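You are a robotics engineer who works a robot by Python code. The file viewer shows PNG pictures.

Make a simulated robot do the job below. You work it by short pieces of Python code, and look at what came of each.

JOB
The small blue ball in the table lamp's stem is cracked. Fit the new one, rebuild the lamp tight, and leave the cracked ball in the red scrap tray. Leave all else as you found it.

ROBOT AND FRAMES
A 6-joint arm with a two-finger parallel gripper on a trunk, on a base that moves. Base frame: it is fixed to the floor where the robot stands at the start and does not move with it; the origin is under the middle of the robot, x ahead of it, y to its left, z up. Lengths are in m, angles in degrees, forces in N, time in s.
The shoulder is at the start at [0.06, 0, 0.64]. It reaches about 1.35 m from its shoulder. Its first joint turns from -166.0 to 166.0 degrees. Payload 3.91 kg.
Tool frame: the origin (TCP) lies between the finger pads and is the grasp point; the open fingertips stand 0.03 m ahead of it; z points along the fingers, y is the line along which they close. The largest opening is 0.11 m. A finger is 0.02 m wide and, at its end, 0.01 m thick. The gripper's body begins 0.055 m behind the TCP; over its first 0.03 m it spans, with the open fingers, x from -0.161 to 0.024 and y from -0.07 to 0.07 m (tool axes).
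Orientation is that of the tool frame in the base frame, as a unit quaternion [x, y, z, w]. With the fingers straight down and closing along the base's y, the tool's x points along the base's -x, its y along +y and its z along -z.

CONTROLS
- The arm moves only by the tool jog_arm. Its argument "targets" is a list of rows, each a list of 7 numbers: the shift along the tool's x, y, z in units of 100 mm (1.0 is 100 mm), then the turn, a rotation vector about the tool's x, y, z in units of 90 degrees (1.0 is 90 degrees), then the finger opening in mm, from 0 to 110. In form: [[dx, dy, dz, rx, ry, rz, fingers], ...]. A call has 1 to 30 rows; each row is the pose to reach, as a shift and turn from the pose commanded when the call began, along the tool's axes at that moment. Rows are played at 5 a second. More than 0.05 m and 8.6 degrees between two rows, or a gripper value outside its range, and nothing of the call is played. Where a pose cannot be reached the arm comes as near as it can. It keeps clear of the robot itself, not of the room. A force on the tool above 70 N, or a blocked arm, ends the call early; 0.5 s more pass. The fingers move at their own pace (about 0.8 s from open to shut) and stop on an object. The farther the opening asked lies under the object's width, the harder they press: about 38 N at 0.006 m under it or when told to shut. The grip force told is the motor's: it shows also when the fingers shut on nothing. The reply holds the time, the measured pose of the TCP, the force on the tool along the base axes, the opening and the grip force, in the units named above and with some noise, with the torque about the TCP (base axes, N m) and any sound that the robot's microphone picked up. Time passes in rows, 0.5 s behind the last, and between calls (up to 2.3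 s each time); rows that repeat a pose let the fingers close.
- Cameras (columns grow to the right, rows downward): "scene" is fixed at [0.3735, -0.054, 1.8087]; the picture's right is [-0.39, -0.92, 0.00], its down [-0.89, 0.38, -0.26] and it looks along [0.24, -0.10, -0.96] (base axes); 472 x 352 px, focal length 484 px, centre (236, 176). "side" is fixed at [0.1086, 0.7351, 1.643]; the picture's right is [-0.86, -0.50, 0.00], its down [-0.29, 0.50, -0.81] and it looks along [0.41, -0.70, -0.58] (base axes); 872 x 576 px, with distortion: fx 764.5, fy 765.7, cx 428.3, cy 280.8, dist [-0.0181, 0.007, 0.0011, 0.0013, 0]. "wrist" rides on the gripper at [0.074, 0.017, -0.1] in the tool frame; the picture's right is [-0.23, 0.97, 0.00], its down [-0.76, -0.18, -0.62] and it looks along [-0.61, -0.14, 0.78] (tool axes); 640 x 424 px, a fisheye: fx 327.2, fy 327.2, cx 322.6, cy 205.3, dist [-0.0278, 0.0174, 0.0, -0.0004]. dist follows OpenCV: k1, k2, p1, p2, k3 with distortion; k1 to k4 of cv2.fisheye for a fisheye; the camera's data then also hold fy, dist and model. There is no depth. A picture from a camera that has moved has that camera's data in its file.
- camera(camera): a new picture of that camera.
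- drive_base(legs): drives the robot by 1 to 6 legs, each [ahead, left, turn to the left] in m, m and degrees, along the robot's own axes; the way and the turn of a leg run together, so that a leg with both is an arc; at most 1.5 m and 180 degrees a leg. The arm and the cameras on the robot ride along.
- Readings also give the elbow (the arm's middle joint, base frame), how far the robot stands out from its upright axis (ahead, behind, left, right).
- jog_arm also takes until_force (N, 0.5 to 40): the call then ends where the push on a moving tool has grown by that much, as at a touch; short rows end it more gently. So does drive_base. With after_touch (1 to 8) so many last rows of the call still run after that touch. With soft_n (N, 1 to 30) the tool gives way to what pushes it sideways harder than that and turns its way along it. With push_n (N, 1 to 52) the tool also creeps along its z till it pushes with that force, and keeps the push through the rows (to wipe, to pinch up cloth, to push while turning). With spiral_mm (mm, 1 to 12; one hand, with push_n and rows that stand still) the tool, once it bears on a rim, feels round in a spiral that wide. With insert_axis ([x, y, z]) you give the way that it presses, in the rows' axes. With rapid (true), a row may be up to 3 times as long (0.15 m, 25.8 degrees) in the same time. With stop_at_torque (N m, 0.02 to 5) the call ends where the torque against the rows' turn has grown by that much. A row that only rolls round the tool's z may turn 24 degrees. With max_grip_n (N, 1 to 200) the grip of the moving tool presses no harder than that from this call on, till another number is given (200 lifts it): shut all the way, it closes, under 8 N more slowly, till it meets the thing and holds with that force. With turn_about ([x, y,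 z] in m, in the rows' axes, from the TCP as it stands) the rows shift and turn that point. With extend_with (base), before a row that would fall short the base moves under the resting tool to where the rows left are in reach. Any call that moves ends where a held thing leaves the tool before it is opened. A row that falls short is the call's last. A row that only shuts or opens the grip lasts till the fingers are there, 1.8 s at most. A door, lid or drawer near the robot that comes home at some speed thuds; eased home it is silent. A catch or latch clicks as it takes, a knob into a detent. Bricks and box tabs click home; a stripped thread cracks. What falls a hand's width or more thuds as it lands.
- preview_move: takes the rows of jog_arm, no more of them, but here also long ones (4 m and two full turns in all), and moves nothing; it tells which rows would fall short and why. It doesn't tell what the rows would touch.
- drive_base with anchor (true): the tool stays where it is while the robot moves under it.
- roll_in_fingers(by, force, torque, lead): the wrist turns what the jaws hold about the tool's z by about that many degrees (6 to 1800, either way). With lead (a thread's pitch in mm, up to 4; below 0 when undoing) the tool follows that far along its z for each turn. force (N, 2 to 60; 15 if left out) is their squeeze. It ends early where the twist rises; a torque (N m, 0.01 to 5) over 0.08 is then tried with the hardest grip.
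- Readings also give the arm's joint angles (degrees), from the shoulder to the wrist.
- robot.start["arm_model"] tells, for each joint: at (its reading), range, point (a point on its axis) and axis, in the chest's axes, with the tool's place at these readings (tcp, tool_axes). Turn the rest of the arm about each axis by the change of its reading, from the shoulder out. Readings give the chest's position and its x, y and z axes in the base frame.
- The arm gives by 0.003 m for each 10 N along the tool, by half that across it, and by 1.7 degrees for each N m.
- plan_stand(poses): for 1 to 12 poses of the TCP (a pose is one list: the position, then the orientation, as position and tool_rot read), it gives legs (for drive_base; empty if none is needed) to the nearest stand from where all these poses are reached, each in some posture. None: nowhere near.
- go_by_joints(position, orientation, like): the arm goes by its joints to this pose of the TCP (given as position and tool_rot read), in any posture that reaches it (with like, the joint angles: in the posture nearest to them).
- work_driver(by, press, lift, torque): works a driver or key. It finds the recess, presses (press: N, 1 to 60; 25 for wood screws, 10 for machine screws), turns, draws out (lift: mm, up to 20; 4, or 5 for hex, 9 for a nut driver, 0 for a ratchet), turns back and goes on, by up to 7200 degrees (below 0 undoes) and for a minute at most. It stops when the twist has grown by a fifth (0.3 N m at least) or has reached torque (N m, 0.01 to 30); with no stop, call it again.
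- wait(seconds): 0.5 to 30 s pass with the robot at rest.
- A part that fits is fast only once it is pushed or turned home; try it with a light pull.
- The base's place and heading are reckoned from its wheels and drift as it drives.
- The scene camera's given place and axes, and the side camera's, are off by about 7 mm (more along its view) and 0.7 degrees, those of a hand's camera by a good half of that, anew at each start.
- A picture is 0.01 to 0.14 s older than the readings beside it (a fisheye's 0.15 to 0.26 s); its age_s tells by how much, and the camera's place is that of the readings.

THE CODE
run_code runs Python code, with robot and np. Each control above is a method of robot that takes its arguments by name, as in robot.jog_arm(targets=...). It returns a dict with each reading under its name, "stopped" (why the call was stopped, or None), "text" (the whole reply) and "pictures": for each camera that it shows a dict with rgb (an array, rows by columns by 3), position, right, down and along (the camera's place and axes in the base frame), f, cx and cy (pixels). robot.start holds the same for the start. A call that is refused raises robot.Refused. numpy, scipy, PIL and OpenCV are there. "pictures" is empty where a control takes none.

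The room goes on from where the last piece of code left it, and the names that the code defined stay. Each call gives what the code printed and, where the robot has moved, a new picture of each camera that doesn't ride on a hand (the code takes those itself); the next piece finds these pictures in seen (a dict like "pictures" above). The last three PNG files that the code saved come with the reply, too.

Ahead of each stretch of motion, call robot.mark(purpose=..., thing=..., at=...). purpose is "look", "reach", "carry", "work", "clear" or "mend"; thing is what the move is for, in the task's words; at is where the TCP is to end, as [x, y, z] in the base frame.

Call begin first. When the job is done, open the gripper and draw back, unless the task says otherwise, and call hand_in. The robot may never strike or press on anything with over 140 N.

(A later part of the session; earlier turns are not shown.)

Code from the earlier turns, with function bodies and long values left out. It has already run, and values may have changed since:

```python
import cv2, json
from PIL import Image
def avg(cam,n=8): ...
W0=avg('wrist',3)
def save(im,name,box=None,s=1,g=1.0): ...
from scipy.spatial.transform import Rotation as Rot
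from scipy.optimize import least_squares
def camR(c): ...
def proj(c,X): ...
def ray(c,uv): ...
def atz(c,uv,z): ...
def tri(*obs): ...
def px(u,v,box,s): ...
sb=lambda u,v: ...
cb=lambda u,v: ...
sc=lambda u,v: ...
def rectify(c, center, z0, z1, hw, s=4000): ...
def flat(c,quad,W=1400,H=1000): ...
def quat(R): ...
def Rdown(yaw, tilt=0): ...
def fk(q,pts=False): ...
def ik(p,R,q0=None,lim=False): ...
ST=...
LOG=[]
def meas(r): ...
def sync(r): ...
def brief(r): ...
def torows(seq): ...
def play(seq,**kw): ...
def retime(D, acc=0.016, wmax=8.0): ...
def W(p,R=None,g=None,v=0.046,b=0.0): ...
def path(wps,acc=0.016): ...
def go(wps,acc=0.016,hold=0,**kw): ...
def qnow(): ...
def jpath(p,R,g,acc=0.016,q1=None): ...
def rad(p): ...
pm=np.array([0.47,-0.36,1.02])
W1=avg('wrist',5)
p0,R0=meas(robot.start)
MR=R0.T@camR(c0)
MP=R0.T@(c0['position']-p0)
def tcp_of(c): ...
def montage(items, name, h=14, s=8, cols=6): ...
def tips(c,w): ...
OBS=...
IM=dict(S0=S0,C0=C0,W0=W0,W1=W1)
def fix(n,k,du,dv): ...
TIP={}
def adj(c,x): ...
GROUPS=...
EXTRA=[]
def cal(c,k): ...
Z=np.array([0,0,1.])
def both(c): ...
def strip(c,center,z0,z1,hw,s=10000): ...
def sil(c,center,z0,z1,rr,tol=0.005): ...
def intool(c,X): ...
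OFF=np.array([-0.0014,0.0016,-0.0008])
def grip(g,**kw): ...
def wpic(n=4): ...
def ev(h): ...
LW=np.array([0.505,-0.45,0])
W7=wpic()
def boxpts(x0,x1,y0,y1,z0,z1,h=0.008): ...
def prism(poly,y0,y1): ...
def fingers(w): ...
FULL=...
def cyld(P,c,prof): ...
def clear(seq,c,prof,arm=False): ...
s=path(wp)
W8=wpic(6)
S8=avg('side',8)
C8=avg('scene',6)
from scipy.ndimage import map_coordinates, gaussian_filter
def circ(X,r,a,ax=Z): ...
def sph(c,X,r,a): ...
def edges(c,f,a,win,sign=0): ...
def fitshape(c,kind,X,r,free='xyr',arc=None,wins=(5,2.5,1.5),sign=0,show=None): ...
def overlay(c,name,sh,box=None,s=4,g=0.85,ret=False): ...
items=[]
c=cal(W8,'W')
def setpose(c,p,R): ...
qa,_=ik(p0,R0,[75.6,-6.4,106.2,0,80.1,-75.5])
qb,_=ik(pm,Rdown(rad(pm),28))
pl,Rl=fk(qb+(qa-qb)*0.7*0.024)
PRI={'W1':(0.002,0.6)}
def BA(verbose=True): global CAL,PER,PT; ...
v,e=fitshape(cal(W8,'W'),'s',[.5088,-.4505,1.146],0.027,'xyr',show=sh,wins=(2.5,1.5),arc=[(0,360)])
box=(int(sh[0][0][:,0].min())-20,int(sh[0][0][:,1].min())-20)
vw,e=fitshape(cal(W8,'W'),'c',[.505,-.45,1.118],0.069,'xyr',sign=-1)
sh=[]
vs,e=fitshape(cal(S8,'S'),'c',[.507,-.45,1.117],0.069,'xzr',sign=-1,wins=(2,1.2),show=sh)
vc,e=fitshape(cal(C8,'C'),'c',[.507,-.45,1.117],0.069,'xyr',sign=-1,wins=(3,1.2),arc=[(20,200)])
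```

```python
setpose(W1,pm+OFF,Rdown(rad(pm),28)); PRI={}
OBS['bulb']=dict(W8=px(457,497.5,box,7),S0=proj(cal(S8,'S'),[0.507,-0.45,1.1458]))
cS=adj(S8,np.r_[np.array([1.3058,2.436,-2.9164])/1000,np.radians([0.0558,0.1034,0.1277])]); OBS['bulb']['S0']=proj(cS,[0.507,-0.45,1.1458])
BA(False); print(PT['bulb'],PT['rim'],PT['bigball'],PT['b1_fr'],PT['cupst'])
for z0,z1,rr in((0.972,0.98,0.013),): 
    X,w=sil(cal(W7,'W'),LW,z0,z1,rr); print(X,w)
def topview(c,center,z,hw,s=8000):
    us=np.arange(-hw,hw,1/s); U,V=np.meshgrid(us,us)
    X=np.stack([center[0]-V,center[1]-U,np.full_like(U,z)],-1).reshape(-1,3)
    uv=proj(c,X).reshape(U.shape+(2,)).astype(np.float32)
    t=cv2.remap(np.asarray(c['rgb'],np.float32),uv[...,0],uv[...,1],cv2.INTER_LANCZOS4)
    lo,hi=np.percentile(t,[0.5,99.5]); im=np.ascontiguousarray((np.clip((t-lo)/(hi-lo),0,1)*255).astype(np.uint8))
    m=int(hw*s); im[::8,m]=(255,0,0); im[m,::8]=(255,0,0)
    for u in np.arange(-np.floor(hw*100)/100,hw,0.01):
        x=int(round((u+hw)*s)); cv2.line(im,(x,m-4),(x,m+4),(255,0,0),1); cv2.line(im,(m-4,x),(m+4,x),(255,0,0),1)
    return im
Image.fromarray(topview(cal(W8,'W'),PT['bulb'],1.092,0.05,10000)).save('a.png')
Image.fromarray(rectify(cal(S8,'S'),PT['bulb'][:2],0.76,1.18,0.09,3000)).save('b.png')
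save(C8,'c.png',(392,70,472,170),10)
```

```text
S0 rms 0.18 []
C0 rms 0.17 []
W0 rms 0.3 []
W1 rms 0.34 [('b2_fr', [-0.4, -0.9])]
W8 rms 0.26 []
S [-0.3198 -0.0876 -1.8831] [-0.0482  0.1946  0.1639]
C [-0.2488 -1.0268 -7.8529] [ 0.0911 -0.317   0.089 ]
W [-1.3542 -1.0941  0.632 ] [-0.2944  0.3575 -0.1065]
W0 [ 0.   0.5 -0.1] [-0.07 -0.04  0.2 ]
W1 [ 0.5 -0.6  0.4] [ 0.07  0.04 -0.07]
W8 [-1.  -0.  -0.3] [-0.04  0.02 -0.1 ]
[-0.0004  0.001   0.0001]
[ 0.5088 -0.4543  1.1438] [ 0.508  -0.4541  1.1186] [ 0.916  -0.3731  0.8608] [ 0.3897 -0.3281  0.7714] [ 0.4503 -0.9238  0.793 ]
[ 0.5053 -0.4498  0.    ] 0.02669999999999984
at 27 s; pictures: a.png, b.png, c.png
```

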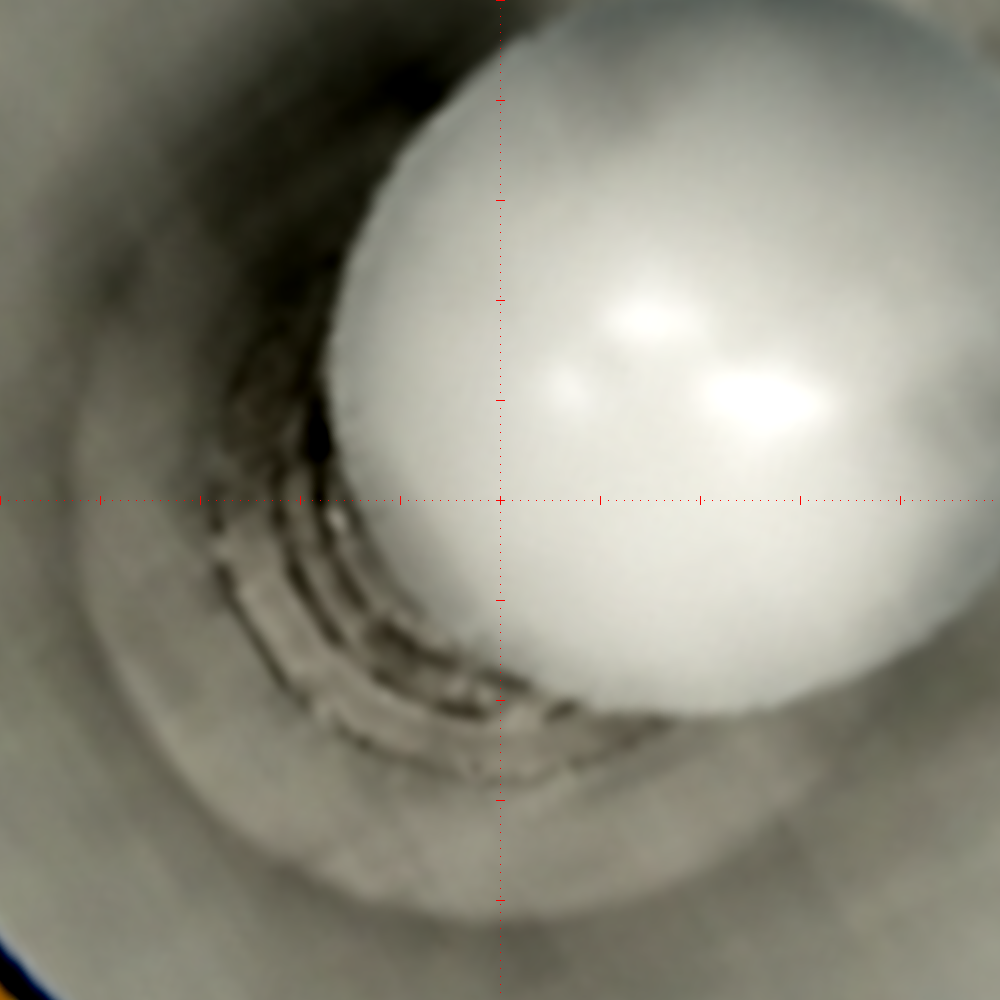

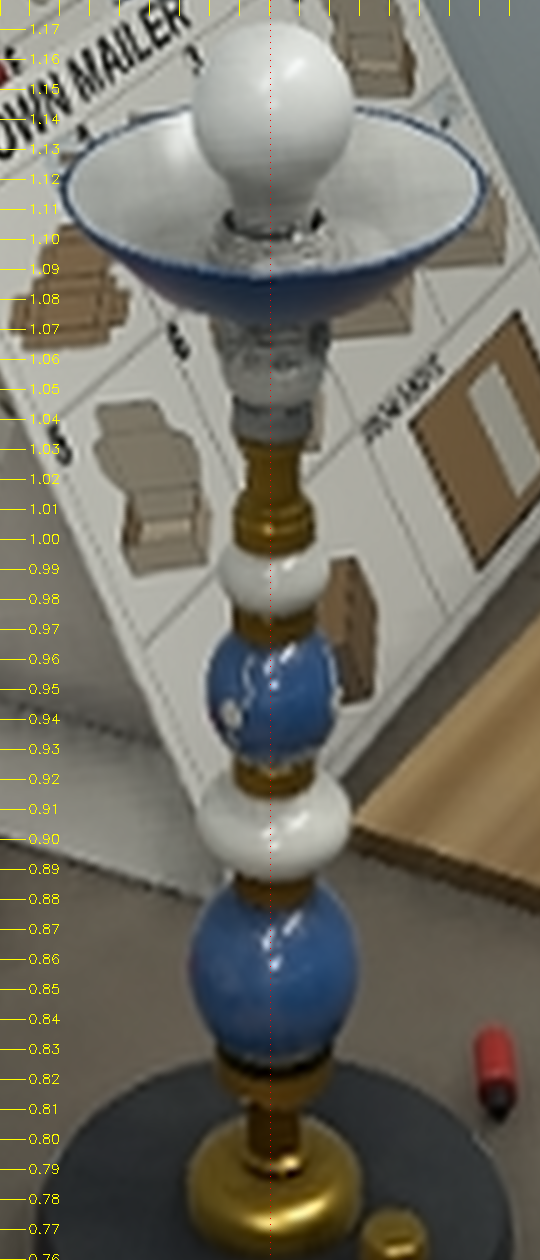

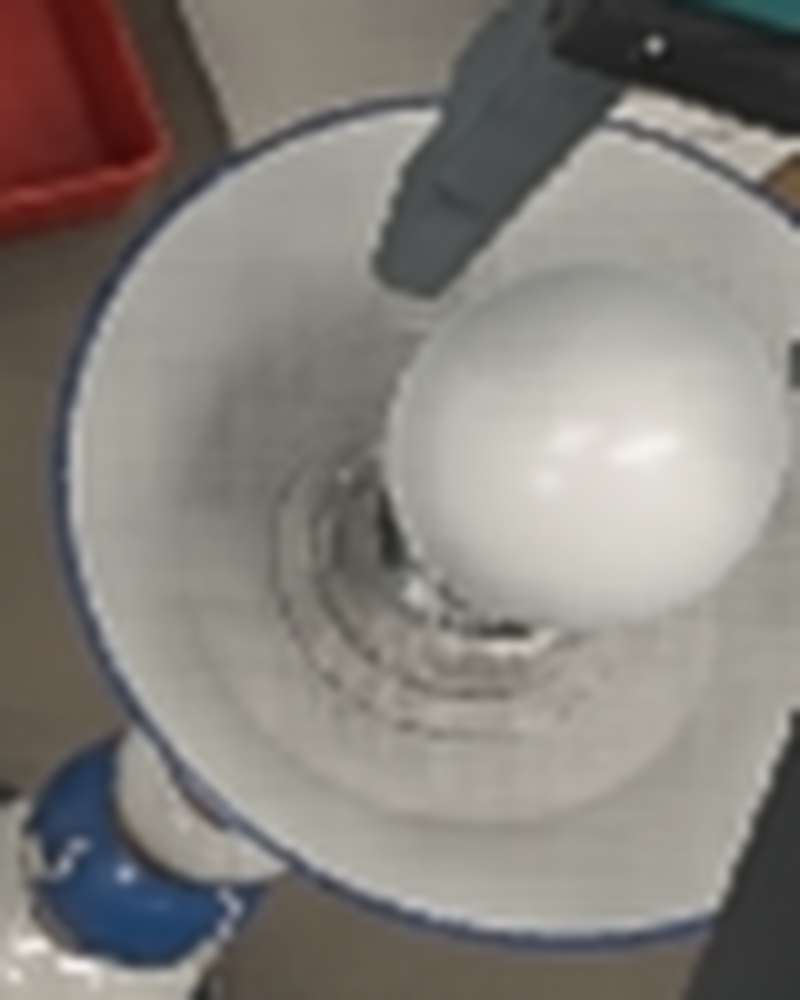

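```python
LA=np.array([0.5086,-0.4542,0]); hW=rad(LA); eW=ev(hW); lW=ev(hW+90); RV=Rdown(hW,0)
robot.mark(purpose='reach',thing='bulb',at=(LA+Z*1.150).tolist())
r=go([W(LA+Z*1.195,RV,b=0.015),W(LA+Z*1.150,v=0.025)],hold=1)
W9=wpic(6); c=cal(W9,'W')
sh=[(proj(c,sph(c,LA+Z*1.1438,0.027,np.linspace(0,6.28,60))),None)]
print('rim',fitshape(c,'c',LA+Z*1.1186,0.069,'xyr',sign=-1,arc=[(60,210)],show=sh))
overlay(c,'a.png',sh,box=(130,0,520,300),s=3)
```

```text
t 28.9 stop: None | p [ 0.5097 -0.4551  1.1516] dp mm [ 1.1 -0.9  1.6] dR [-0.06  0.15  0.22] | F [0.4, 0.1, 0.7] T [-0.01, -0.03, 0.03] | w 0.076 0.1 | q [45.4, 5.5, 0.0, 75.3, -0.2, 99.1, -0.2]
    ["joints allow a turn about the tool's z of: [170.0, -170.0]"]
rim (array([ 0.5062, -0.4512,  1.1186,  0.0676]), 0.11)
at 29 s; pictures: scene, side, a.png
```

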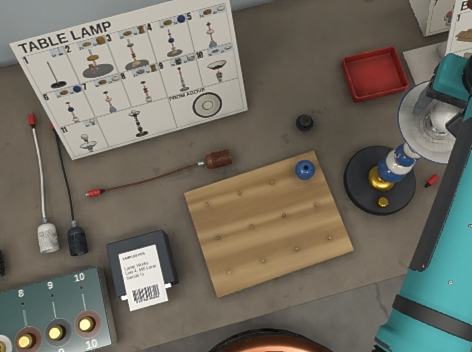

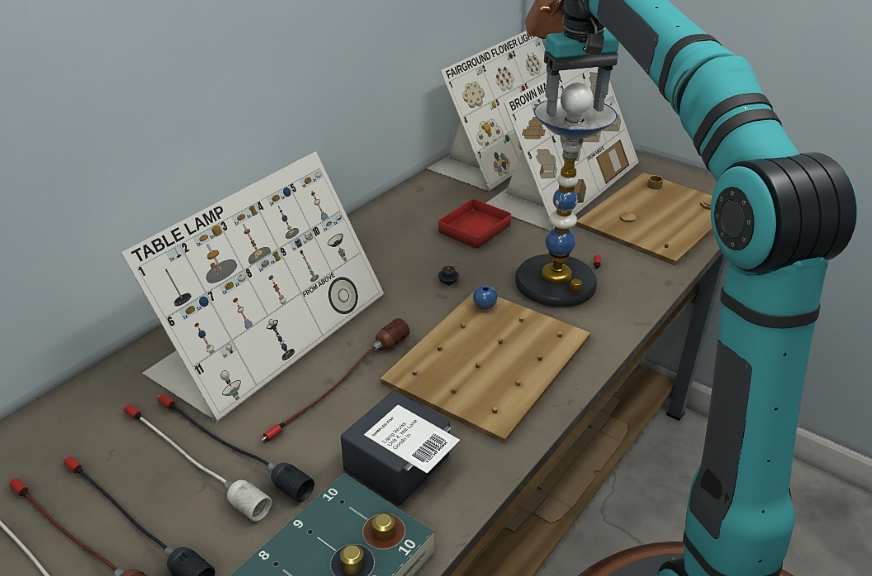

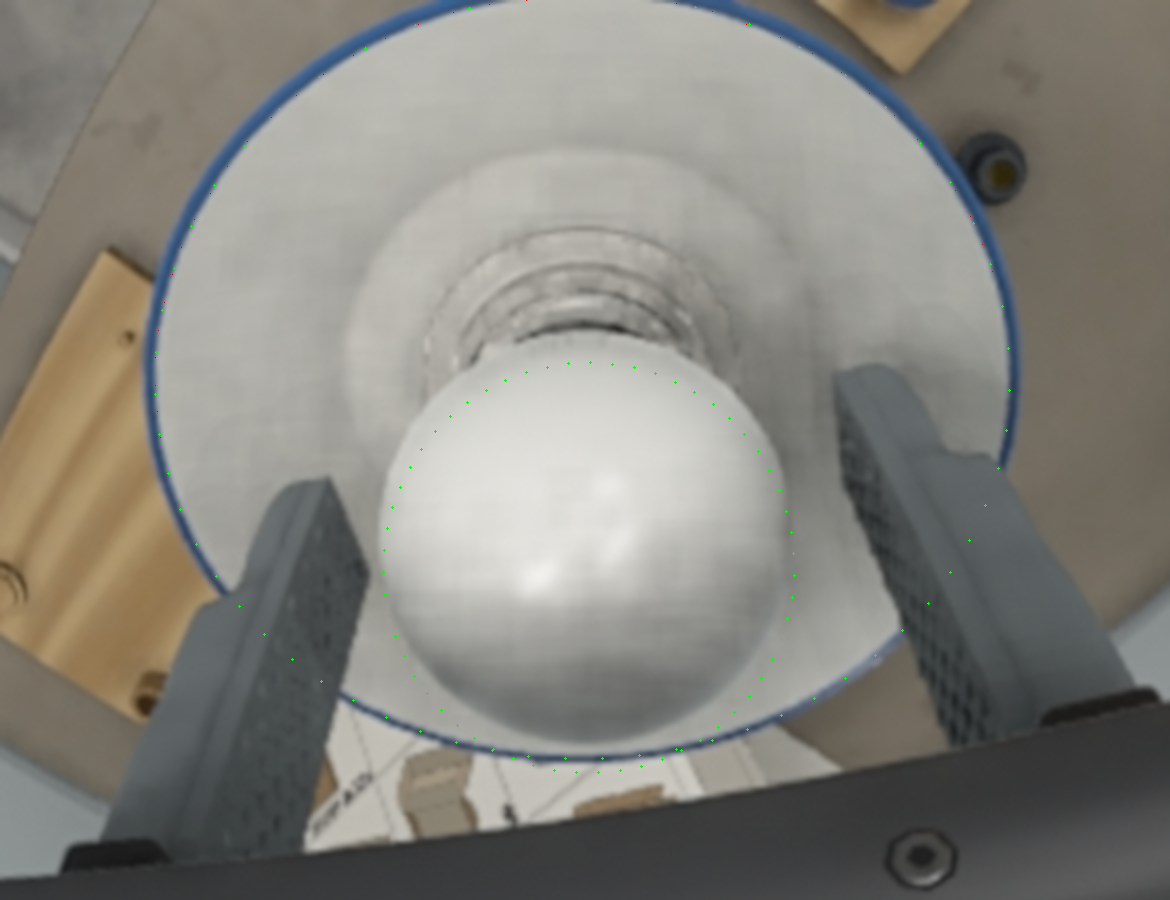

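```python
r=robot.wait(seconds=0.5); brief(r)
W10=wpic(6); c=cal(W10,'W')
print('rim',fitshape(c,'c',LA+Z*1.1186,0.069,'xyr',sign=-1,arc=[(60,210)]))
def gray(c,b): return np.asarray(c['rgb'],np.float32)[b[1]:b[3],b[0]:b[2]].mean(2)
print(cv2.phaseCorrelate(gray(W9,(200,10,450,120)),gray(W10,(200,10,450,120)),cv2.createHanningWindow((250,110),cv2.CV_32F)))
b9=px(583.5,537.5,(130,0),3)
print(tri((cal(W8,'W'),OBS['bulb']['W8']),(cal(W9,'W'),b9)), tri((cal(S8,'S'),OBS['bulb']['S0']),(cal(W9,'W'),b9)))
items=[(c,proj(c,PT[n]),n) for n in ['b1_br','black','card_br','b2_fl','b2_fr','speg','step','cupst']]
montage(items,'c.png',h=14,s=8,cols=4)
S10=avg('side',8); c=cal(S10,'S')
sh=[(proj(c,np.array([ST['p']+ST['R']@np.array([x,y*0.039,z]) for x in(-.01,.01) for y in(-1,1) for z in (0.03,0,-.03)])),None),(proj(c,sph(c,LA+Z*1.1438,0.027,np.linspace(0,6.28,60))),None)]
overlay(c,'b.png',sh,s=10)
```

```text
t 29.4 stop: None | p [ 0.5096 -0.4551  1.1515] dp mm [ 1.  -0.9  1.5] dR [-0.21  0.09  0.22] | F [-0.5, 0.1, -0.3] T [0.01, 0.01, 0.01] | w 0.076 0.1 | q [45.4, 5.5, 0.0, 75.3, -0.2, 99.1, -0.2]
    ['mean force: [-0.26, -0.25, 0.08]']
rim (array([ 0.5073, -0.4529,  1.1186,  0.0693]), 0.08)
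((0.1557757236802786, 1.7572338115673958), 0.6446910423278809)
(array([ 0.5146, -0.4627,  1.1215]), array([0.0011, 0.0011])) (array([ 0.5055, -0.4493,  1.1458]), array([0.0008, 0.0008]))
at 29 s; pictures: scene, side, c.png, b.png
```

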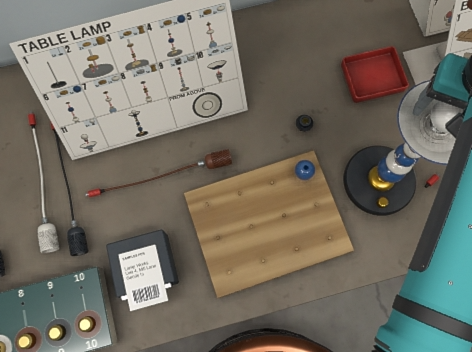

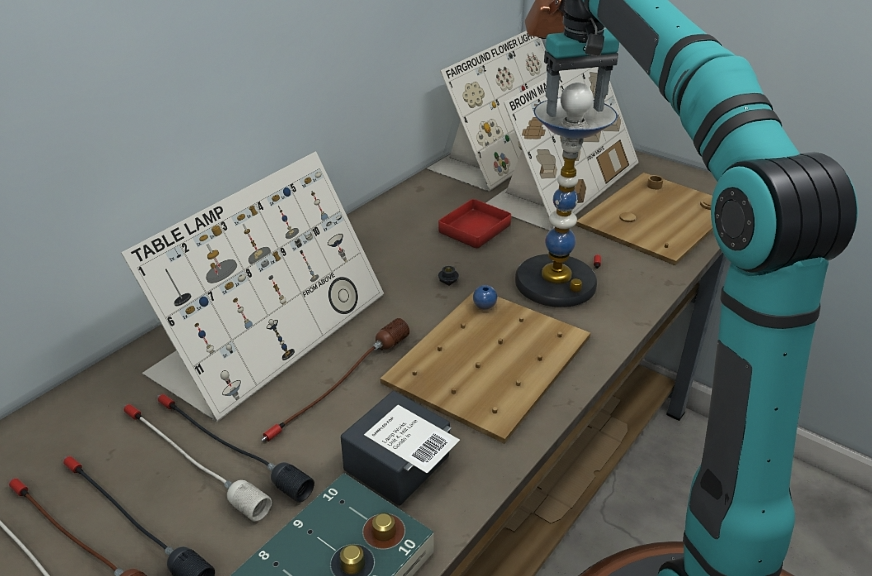

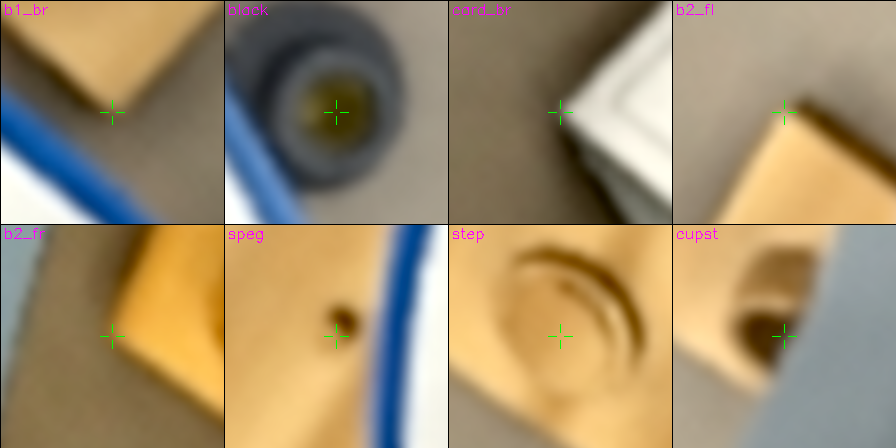

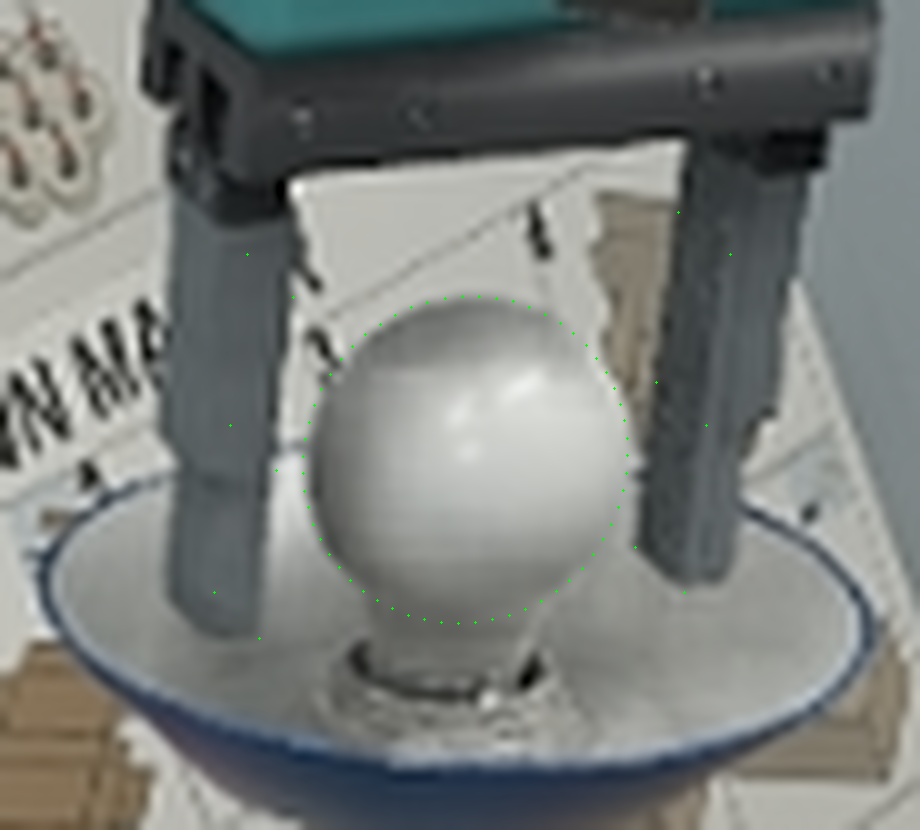

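```python
c=cal(W10,'W'); IM['W10']=W10; PRI={'W8':(0.002,0.4)}
for n,d in dict(b1_br=(.1,-.4),black=(.4,0),card_br=(.3,.1),b2_fl=(.4,-1.4),b2_fr=(-.4,.2),speg=(.4,-.6),step=(-.3,.1),cupst=(-1,.5)).items():
    OBS[n]['W10']=proj(c,PT[n])+d
sh=[]
v,e=fitshape(c,'c',LA+Z*1.1186,0.069,'xyr',sign=-1,arc=[(60,210),(295,335)],show=sh); print(v,e)
OBS['rim']['W10']=proj(c,v[:3])
vb,e=fitshape(c,'s',[0.507,-0.4520,1.1445],0.027,'xyr',wins=(3,1.5,1.2),show=sh); print(vb,e)
OBS['bulb']['W10']=proj(c,vb[:3])
overlay(c,'a.png',sh,box=(130,0,520,300),s=3)
vc,e=fitshape(cal(C8,'C'),'c',[.508,-.454,1.118],0.069,'xyr',sign=-1,wins=(2,1.2),arc=[(20,200)]); OBS['rim']['C0']=proj(cal(C8,'C'),vc[:3])
BA(False); print(PT['bulb'],PT['rim'],PT['bigball'],PT['b1_fr'],PT['cupst'],PT['speg'])
c=cal(W10,'W'); print(atz(c,OBS['bulb']['W10'],PT['bulb'][2]),atz(c,OBS['rim']['W10'],PT['rim'][2]))
```

```text
[ 0.5069 -0.4525  1.1186  0.0688] 0.22
[ 0.5066 -0.4518  1.1445  0.0271] 0.2
S0 rms 0.17 []
C0 rms 0.16 []
W0 rms 0.32 []
W1 rms 0.34 []
W8 rms 0.28 []
W10 rms 0.29 []
S [ 0.8949  2.1529 -1.684 ] [0.0418 0.1687 0.1978]
C [-0.2178 -0.1676 -8.1254] [ 0.0979 -0.3221  0.0787]
W [-1.3892 -0.5933  0.1807] [-0.207   0.3717 -0.1175]
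W0 [ 0.2  0.4 -0.3] [-0.07 -0.04  0.18]
W1 [ 0.3 -0.6  0. ] [ 0.03  0.05 -0.07]
W8 [-2.1 -2.3 -1.4] [-0.29  0.11 -0.1 ]
W10 [-0.4  0.4  0.3] [ 0.01  0.03 -0.09]
[-0.0004  0.0011 -0.0003]
[ 0.5071 -0.4531  1.144 ] [ 0.5067 -0.4531  1.119 ] [ 0.9148 -0.3724  0.8618] [ 0.389  -0.3276  0.7718] [ 0.4501 -0.927   0.792 ] [ 0.3518 -0.6782  0.7766]
[ 0.507  -0.4524  1.144 ] [ 0.5069 -0.4525  1.119 ]
at 29 s; pictures: a.png
```

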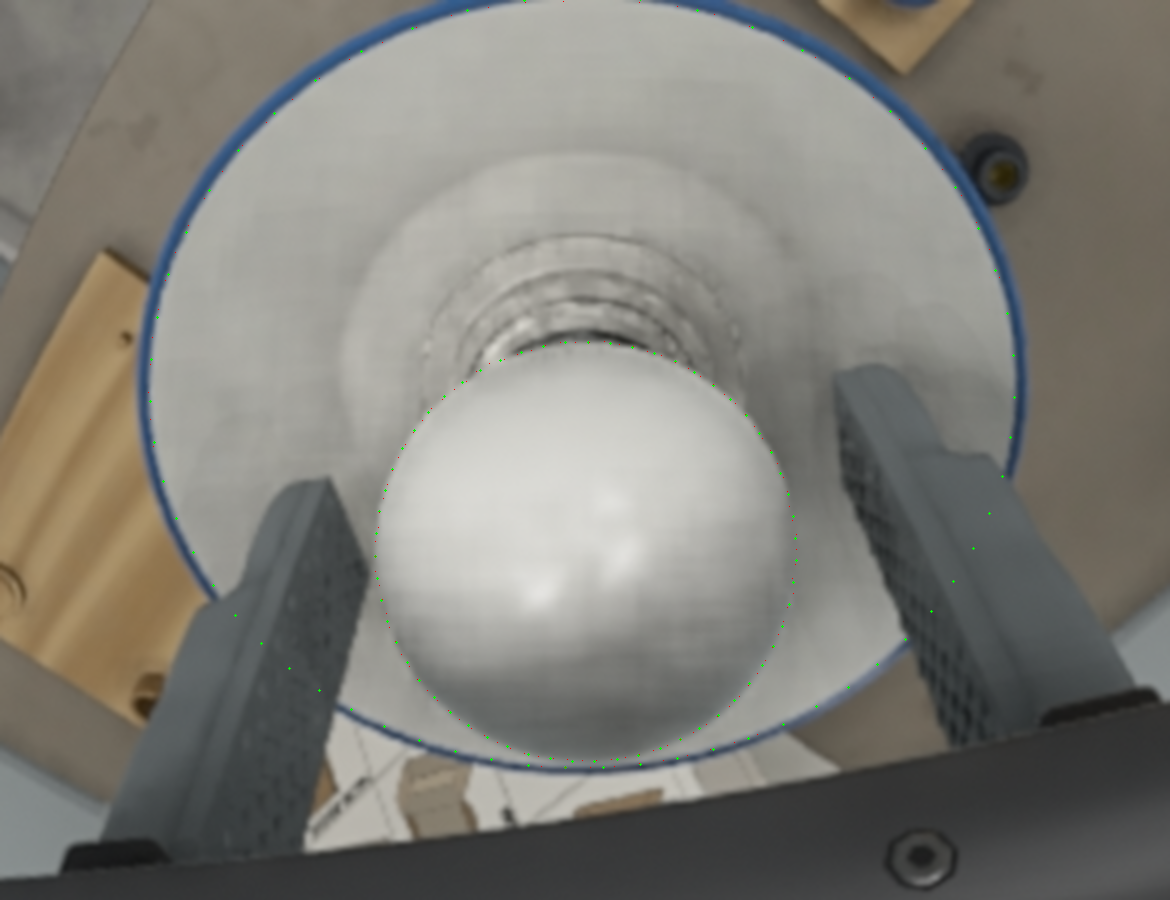

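```python
LA=np.array([0.5072,-0.4528,0])
r=go([W(LA+Z*1.150,g=62,v=0.01)])
robot.mark(purpose='work',thing='bulb',at=(LA+Z*1.16).tolist())
def roll(**kw):
    r=robot.roll_in_fingers(**kw); brief(r); ST['last']=r; LOG.append({k:v for k,v in r.items() if k!='pictures'}); return r
r=roll(by=-1440,force=15,torque=0.4,lead=-3.6)
print(r['text'])
W11=avg('wrist',4); save(W11,'a.png',None,2); print(tcp_of(W11))
```

```text
t 30.1 stop: None | p [ 0.5078 -0.4529  1.1518] dp mm [ 0.6 -0.1  1.8] dR [-0.06  0.15  0.22] | F [-0.1, 0.0, 0.1] T [0.01, -0.01, -0.01] | w 0.0622 0.1 | q [45.4, 5.4, 0.0, 75.4, -0.2, 99.2, -0.2]
    ["joints allow a turn about the tool's z of: [170.0, -170.0]"]
t 91.3 stop: None | p [ 0.5073 -0.453   1.1601] dp mm [ 0.1 -0.2 10.1] dR [  0.51  -0.38 149.73] | F [-0.5, -0.4, 0.2] T [-0.01, -0.02, -0.01] | w 0.0671 0.1 | q [45.4, 5.7, 0.0, 74.1, 0.0, 100.5, -149.8]
    ['mean force: [-0.13, -0.06, -0.32]', 'fingers rolled: -870.0', 'strokes: 6']
t: 91.3
position: [0.5073, -0.453, 1.1601]
tool_rot: [0.79, -0.613, -0.004, -0.001]
force: [-0.5, -0.4, 0.2]
mean force: [-0.13, -0.06, -0.32]
wrist_torque: [-0.01, -0.02, -0.01]
gripper_width: 0.0671
gripper_force: 0.1
joint angles: [45.4, 5.7, 0.0, 74.1, 0.0, 100.5, -149.8]
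elbow: [0.1326, -0.0748, 1.225]
robot x, y, heading: [-0.0021, 0.0008, -0.2]
stands out: [0.573, 0.305, 0.305, 0.555]
chest position: [0.061, -0.0003, 0.6391]
chest axes: [[1.0, 0.0, -0.0027], [0.0, 1.0, 0.0018], [0.0027, -0.0018, 1.0]]
fingers rolled: -870.0
strokes: 6
(array([ 0.5079, -0.453 ,  1.1612]), array([[ 0.2476, -0.9688, -0.0061],
       [-0.9688, -0.2476,  0.0075],
       [-0.0088,  0.0041, -1.    ]]))
at 91 s; pictures: scene, side, a.png
```

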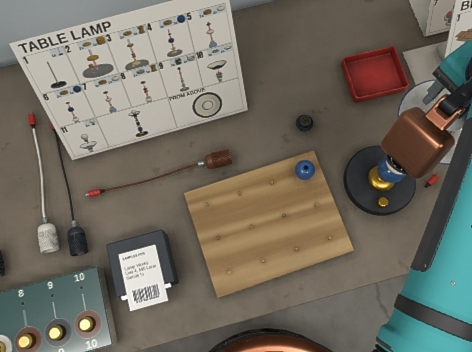

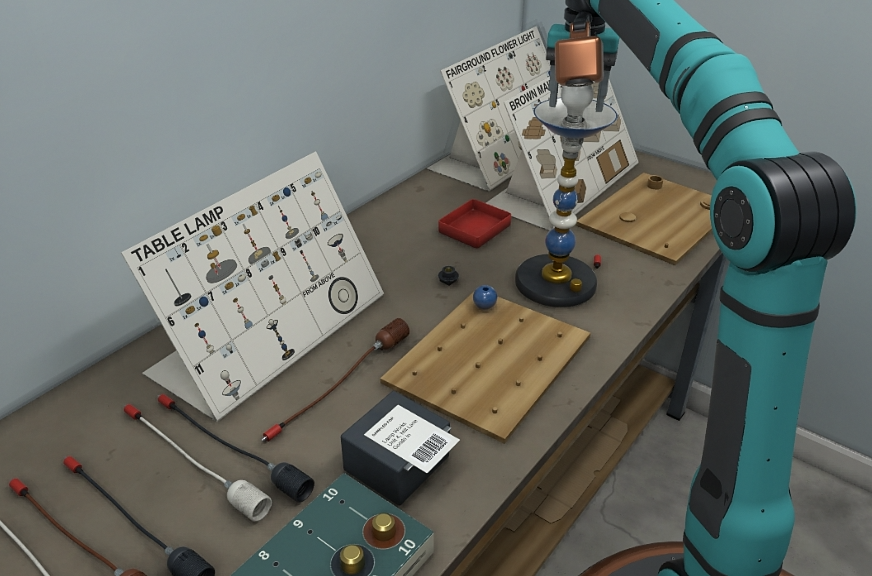

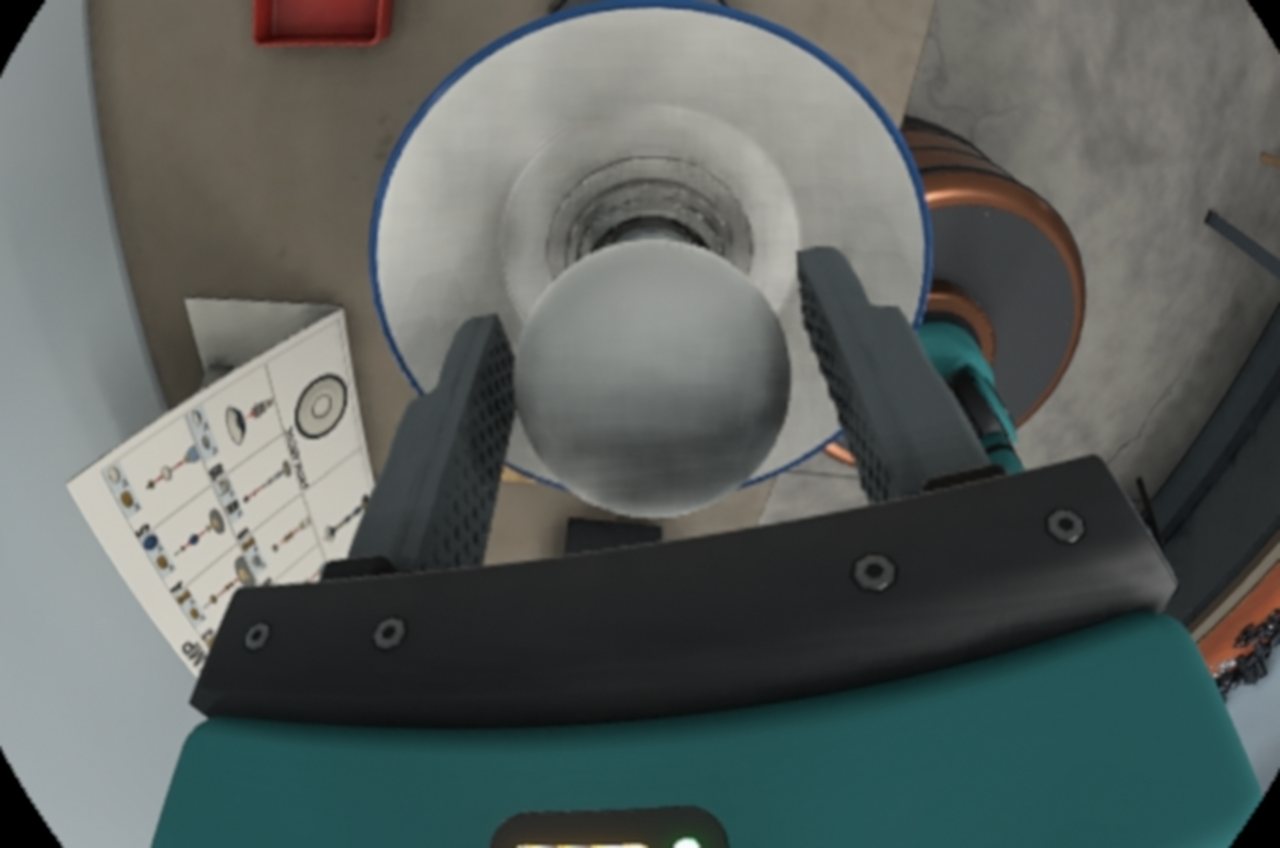

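```python
def Rz(a): return Rot.from_euler('z',a,degrees=True).as_matrix()
ST['p']=LA+Z*(1.150+870/360*0.0036); ST['R']=RV@Rz(-150); ST['g']=67
setpose(W11,ST['p'],ST['R']); c=cal(W11,'W'); sh=[]
v,e=fitshape(c,'c',LA+Z*1.119,0.069,'xyr',sign=-1,arc=[(210,360),(85,125)],show=sh); print(v,e)
vb,e=fitshape(c,'s',LA+Z*1.1545,0.027,'xyr',wins=(6,3,1.5,1.2),show=sh); print(vb,e)
vb,e=fitshape(c,'s',LA+Z*1.1545,0.0271,'xyz',wins=(6,3,1.5,1.2)); print(vb,e)
overlay(c,'a.png',sh,box=(130,0,520,300),s=3)
S11=avg('side',6); Image.fromarray(rectify(cal(S11,'S'),LA[:2],1.02,1.2,0.08,5000)).save('b.png')
r=roll(by=-720,force=15,torque=0.4,lead=-3.6)
```

```text
[ 0.5071 -0.4524  1.119   0.069 ] 0.1
[ 0.5074 -0.454   1.1545  0.0271] 0.22
[ 0.5074 -0.454   1.1545  0.0271] 0.22
t 120.7 stop: it has come off its thread and is still held | p [ 0.5075 -0.4542  1.1683] dp mm [ 0.3 -1.4  9.6] dR [ 0.63  0.82 -0.42] | F [0.4, 0.3, -0.6] T [0.0, 0.04, 0.01] | w 0.0532 13.8 | q [45.4, 6.0, 0.0, 72.8, -0.1, 102.0, -149.9]
    ['fingers rolled: -360.0', 'strokes: 3', 'stopped: it has come off its thread and is still held']
at 121 s; pictures: scene, side, a.png, b.png
```

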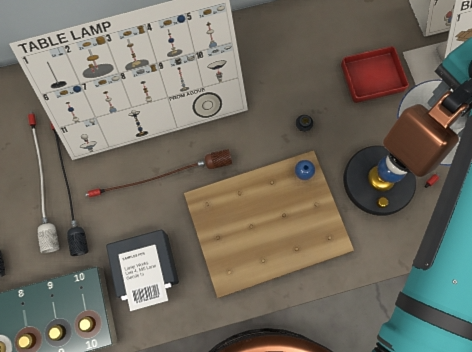

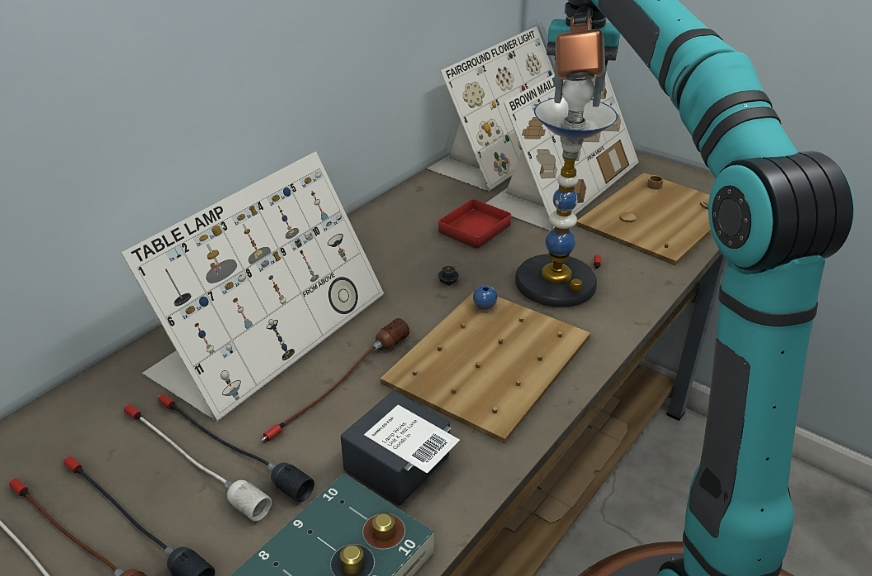

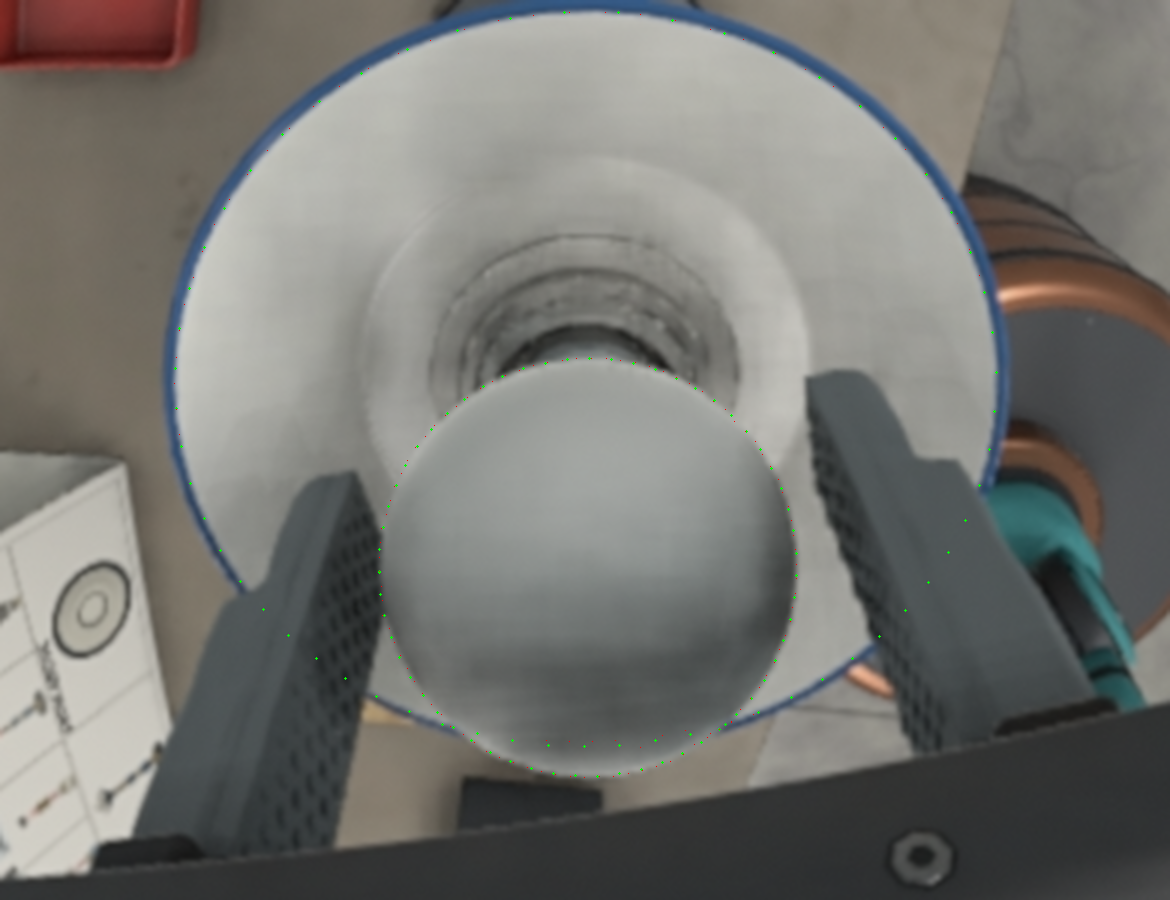

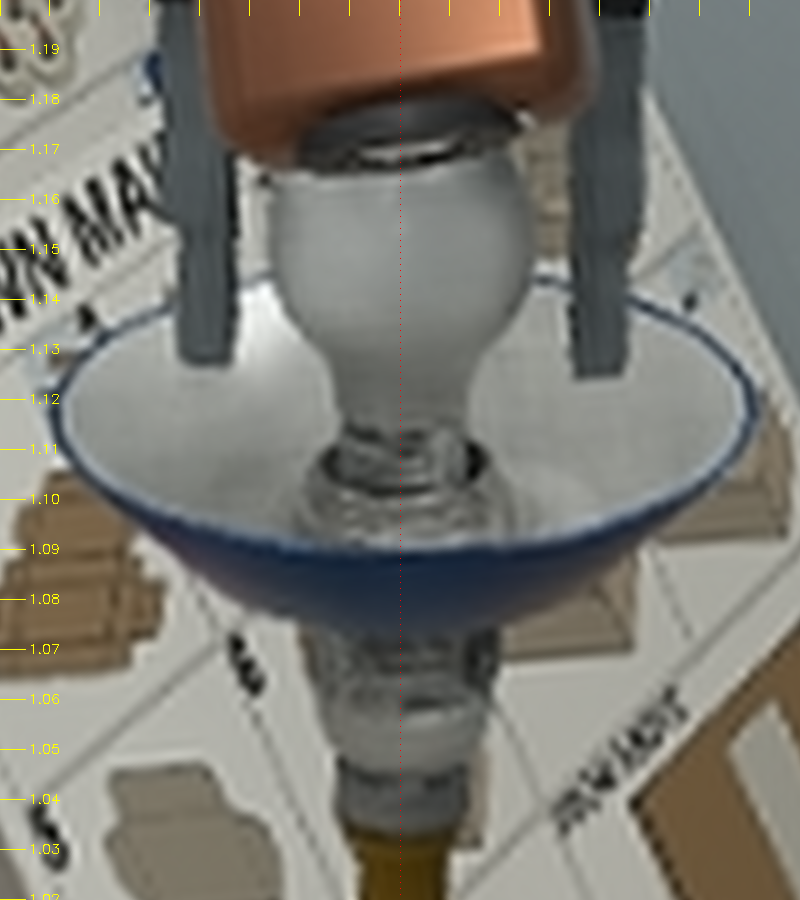

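```python
LA=np.array([0.507,-0.4525,0])
def anchor_guess(r,R):
    p,Rm=meas(r); ST['p']=p-np.array([0.0002,-0.0003,0.0013]); 
    a=np.degrees(Rot.from_matrix(R.T@Rm).as_rotvec())[2]; ST['R']=R@Rz(a); ST['last']=r; return a
print(anchor_guess(r,RV@Rz(-150)), ST['p'])
W12=wpic(5); c=cal(W12,'W')
v,e=fitshape(c,'c',LA+Z*1.119,0.069,'xyz',sign=-1,arc=[(210,360),(85,125)]); print(v,e)
ST['p']=ST['p']-(v[:3]-(LA+Z*1.119)); print(ST['p']); setpose(W12,ST['p'],ST['R'])
vb,e=fitshape(cal(W12,'W'),'s',ST['p']-Z*0.004,0.0271,'xyz',wins=(6,3,1.5,1.2)); print(vb,e,intool(W12,vb[:3]))
BULB_OFF=dict(p=ST['p'].copy(),R=ST['R'].copy(),b=intool(W12,vb[:3]))
ST['g']=0
NOB=FULL[:-1]
cs=PT['cupst'].copy(); RB=Rdown(75)
wp=[W([*ST['p'][:2],1.225],v=0.02,b=0.02),W([0.47,-0.72,1.2],Rdown(88),b=0.1),W([cs[0],cs[1],1.02],RB,b=0.05),W([cs[0],cs[1],0.945],v=0.03)]
s=path(wp); print(len(s)); print(clear([(a,b,54) for a,b,_ in s],LA,NOB,True)); print([round(cyld(np.array([a-Z*0.075]),LA,NOB)*1000) for a,b,_ in s]); print(robot.preview_move(targets=torows(s))['text'])
```

```text
0.42471732643444626 [ 0.5073 -0.4539  1.167 ]
[ 0.508  -0.4541  1.1196  0.069 ] 0.15
[ 0.5063 -0.4523  1.1664]
[ 0.5064 -0.4542  1.1618  0.0271] 0.29 [0.0019 0.0004 0.0046]
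20
[[108 127 146 157 155 151 147 143 137 135 140 142 151 171 198 220 234 242 247 249]
 [ 23  42  61  72  70  66  75 105 142 180 218 255 289 321 353 375 390 399 403 405]
 [457 476 495 506 504 500 496 492 485 471 452 426 397 368 339 315 287 258 236 228]
 [181 194 207 211 203 192 178 162 143 122 102  88  81  85  99 111 121 122 116 115]]
[0, 0, 16, 27, 25, 24, 59, 102, 145, 187, 228, 266, 304, 344, 384, 414, 418, 414, 409, 407]
would fall short: row 4, 5, 6, 7, 8, 9, 10, 11, 12, 13, 14, 15, 16, 17 (row 4: the arm would meet the robot's body; short by 0.006 m and 0.0 degrees; another posture of the arm reaches the last pose; with extend_with the robot looks for a place from which the rows are in reach)
at 121 s; pictures: scene, side
```

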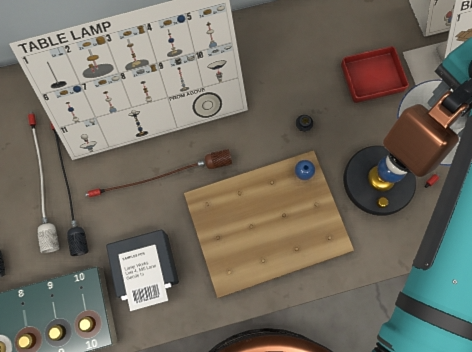

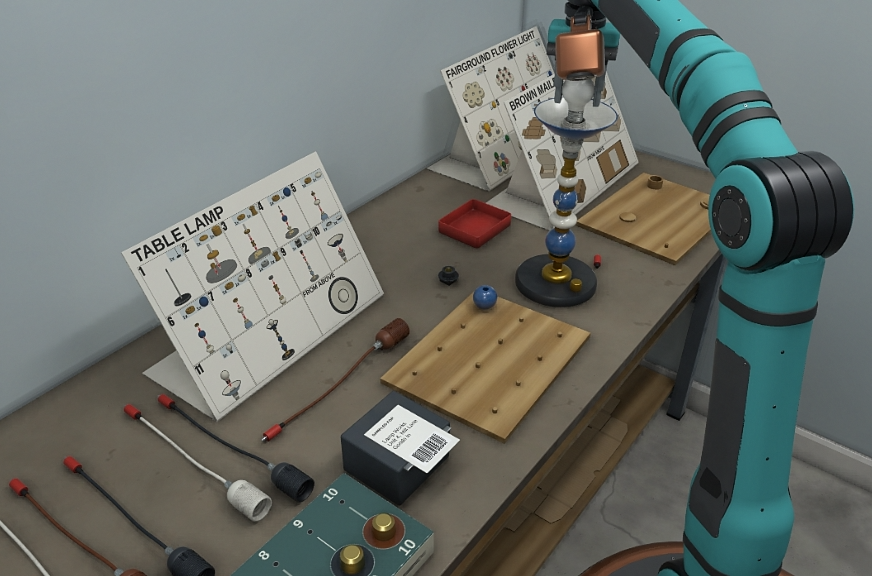

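```python
RB=Rdown(55)
wp=[W([*ST['p'][:2],1.185],v=0.015),W([*ST['p'][:2],1.225],Rdown(88),v=0.03,b=0.02),W([0.47,-0.72,1.19],Rdown(62),b=0.1),W([cs[0],cs[1],1.02],RB,b=0.05),W([cs[0],cs[1],0.945],v=0.03)]
s=path(wp); print(len(s)); print([round(cyld(np.array([a-Z*0.075]),LA,NOB)*1000) for a,b,_ in s]); pv=robot.preview_move(targets=torows(s))['text']; print(pv)
if 'every row' in pv:
    robot.mark(purpose='carry',thing='bulb',at=[float(cs[0]),float(cs[1]),0.85])
    r=play(s+[s[-1]]*3,max_grip_n=15)
    W13=wpic(6); S13=avg('side',8); print(W13['rep'][0]-ST['p'])
    save(W13,'a.png',None,2); save(S13,'b.png',(610,60,730,220),7)
```

```text
22
[0, 0, 2, 13, 21, 27, 24, 20, 51, 94, 137, 180, 221, 261, 301, 341, 382, 413, 418, 414, 409, 407]
would fall short: row 17, 18, 19 (row 17: joint 5 at its end (1 is at the shoulder); short by 0.043 m and 1.0 degrees; another posture of the arm reaches the last pose; with extend_with the robot looks for a place from which the rows are in reach)
at 121 s; pictures: scene, side
```

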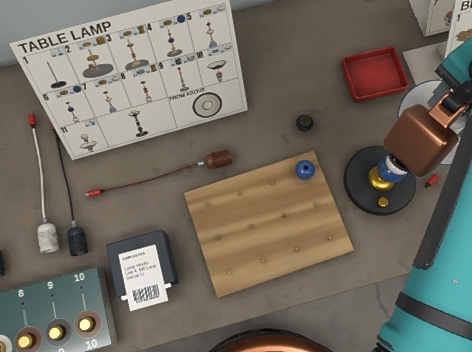

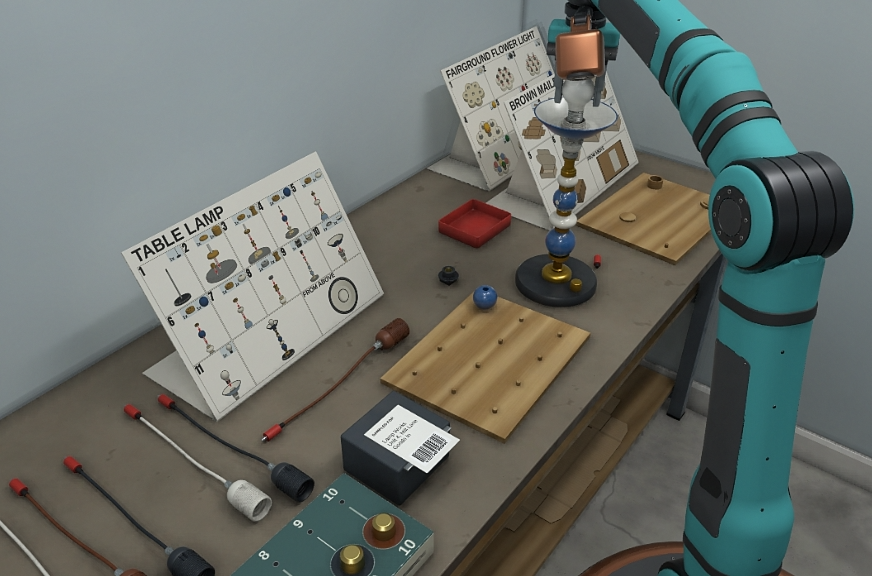

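```python
hov=np.array([cs[0],cs[1],0.92])+0.027*ev(65)
wp=[W([*ST['p'][:2],1.185],v=0.015),W([*ST['p'][:2],1.225],Rdown(88),v=0.03,b=0.02),W([0.485,-0.66,1.19],Rdown(65),b=0.1),W(hov,RB)]
s=path(wp); print(len(s)); print([round(cyld(np.array([a-Z*0.075]),LA,NOB)*1000) for a,b,_ in s]); print(clear([(a,b,54) for a,b,_ in s],LA,NOB,True)); pv=robot.preview_move(targets=torows(s))['text']; print(pv)
if 'every row' in pv:
    robot.mark(purpose='carry',thing='bulb',at=[float(cs[0]),float(cs[1]),0.85])
    r=play(s+[s[-1]]*3,max_grip_n=15)
    W13=wpic(6); S13=avg('side',8); print(W13['rep'][0]-ST['p'])
    save(W13,'a.png',None,2); save(S13,'b.png',(610,60,730,220),7)
```

```text
20
[0, 0, 3, 13, 22, 26, 22, 18, 56, 99, 140, 180, 220, 260, 303, 328, 343, 361, 373, 377]
[[108 121 133 143 152 156 152 145 137 124 104  89  83  86 111 143 181 216 238 246]
 [ 23  36  48  58  67  71  67  60  68  93 124 156 187 216 246 278 314 346 359 362]
 [457 470 482 492 501 505 501 494 486 473 452 425 393 359 325 290 256 227 209 203]
 [181 190 198 206 210 210 202 188 173 155 136 118 103  90  82  79  82  89  94  97]]
every row is in reach
t 125.3 stop: None | p [ 0.4612 -0.9034  0.9186] dp mm [-0.3 -0.8 -1.4] dR [0.71 0.63 0.18] | F [0.2, 0.4, -0.1] T [-0.04, 0.01, -0.03] | w 0.0532 13.5 | q [66.0, 43.8, 0.0, 41.2, -0.3, 95.6, -121.3]
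    ['mean force: [-0.07, -0.1, -0.07]', "joints allow a turn about the tool's z of: [290.0, -50.0]"]
[ 0.0002  0.0011 -0.0006]
at 125 s; pictures: scene, side, a.png, b.png
```

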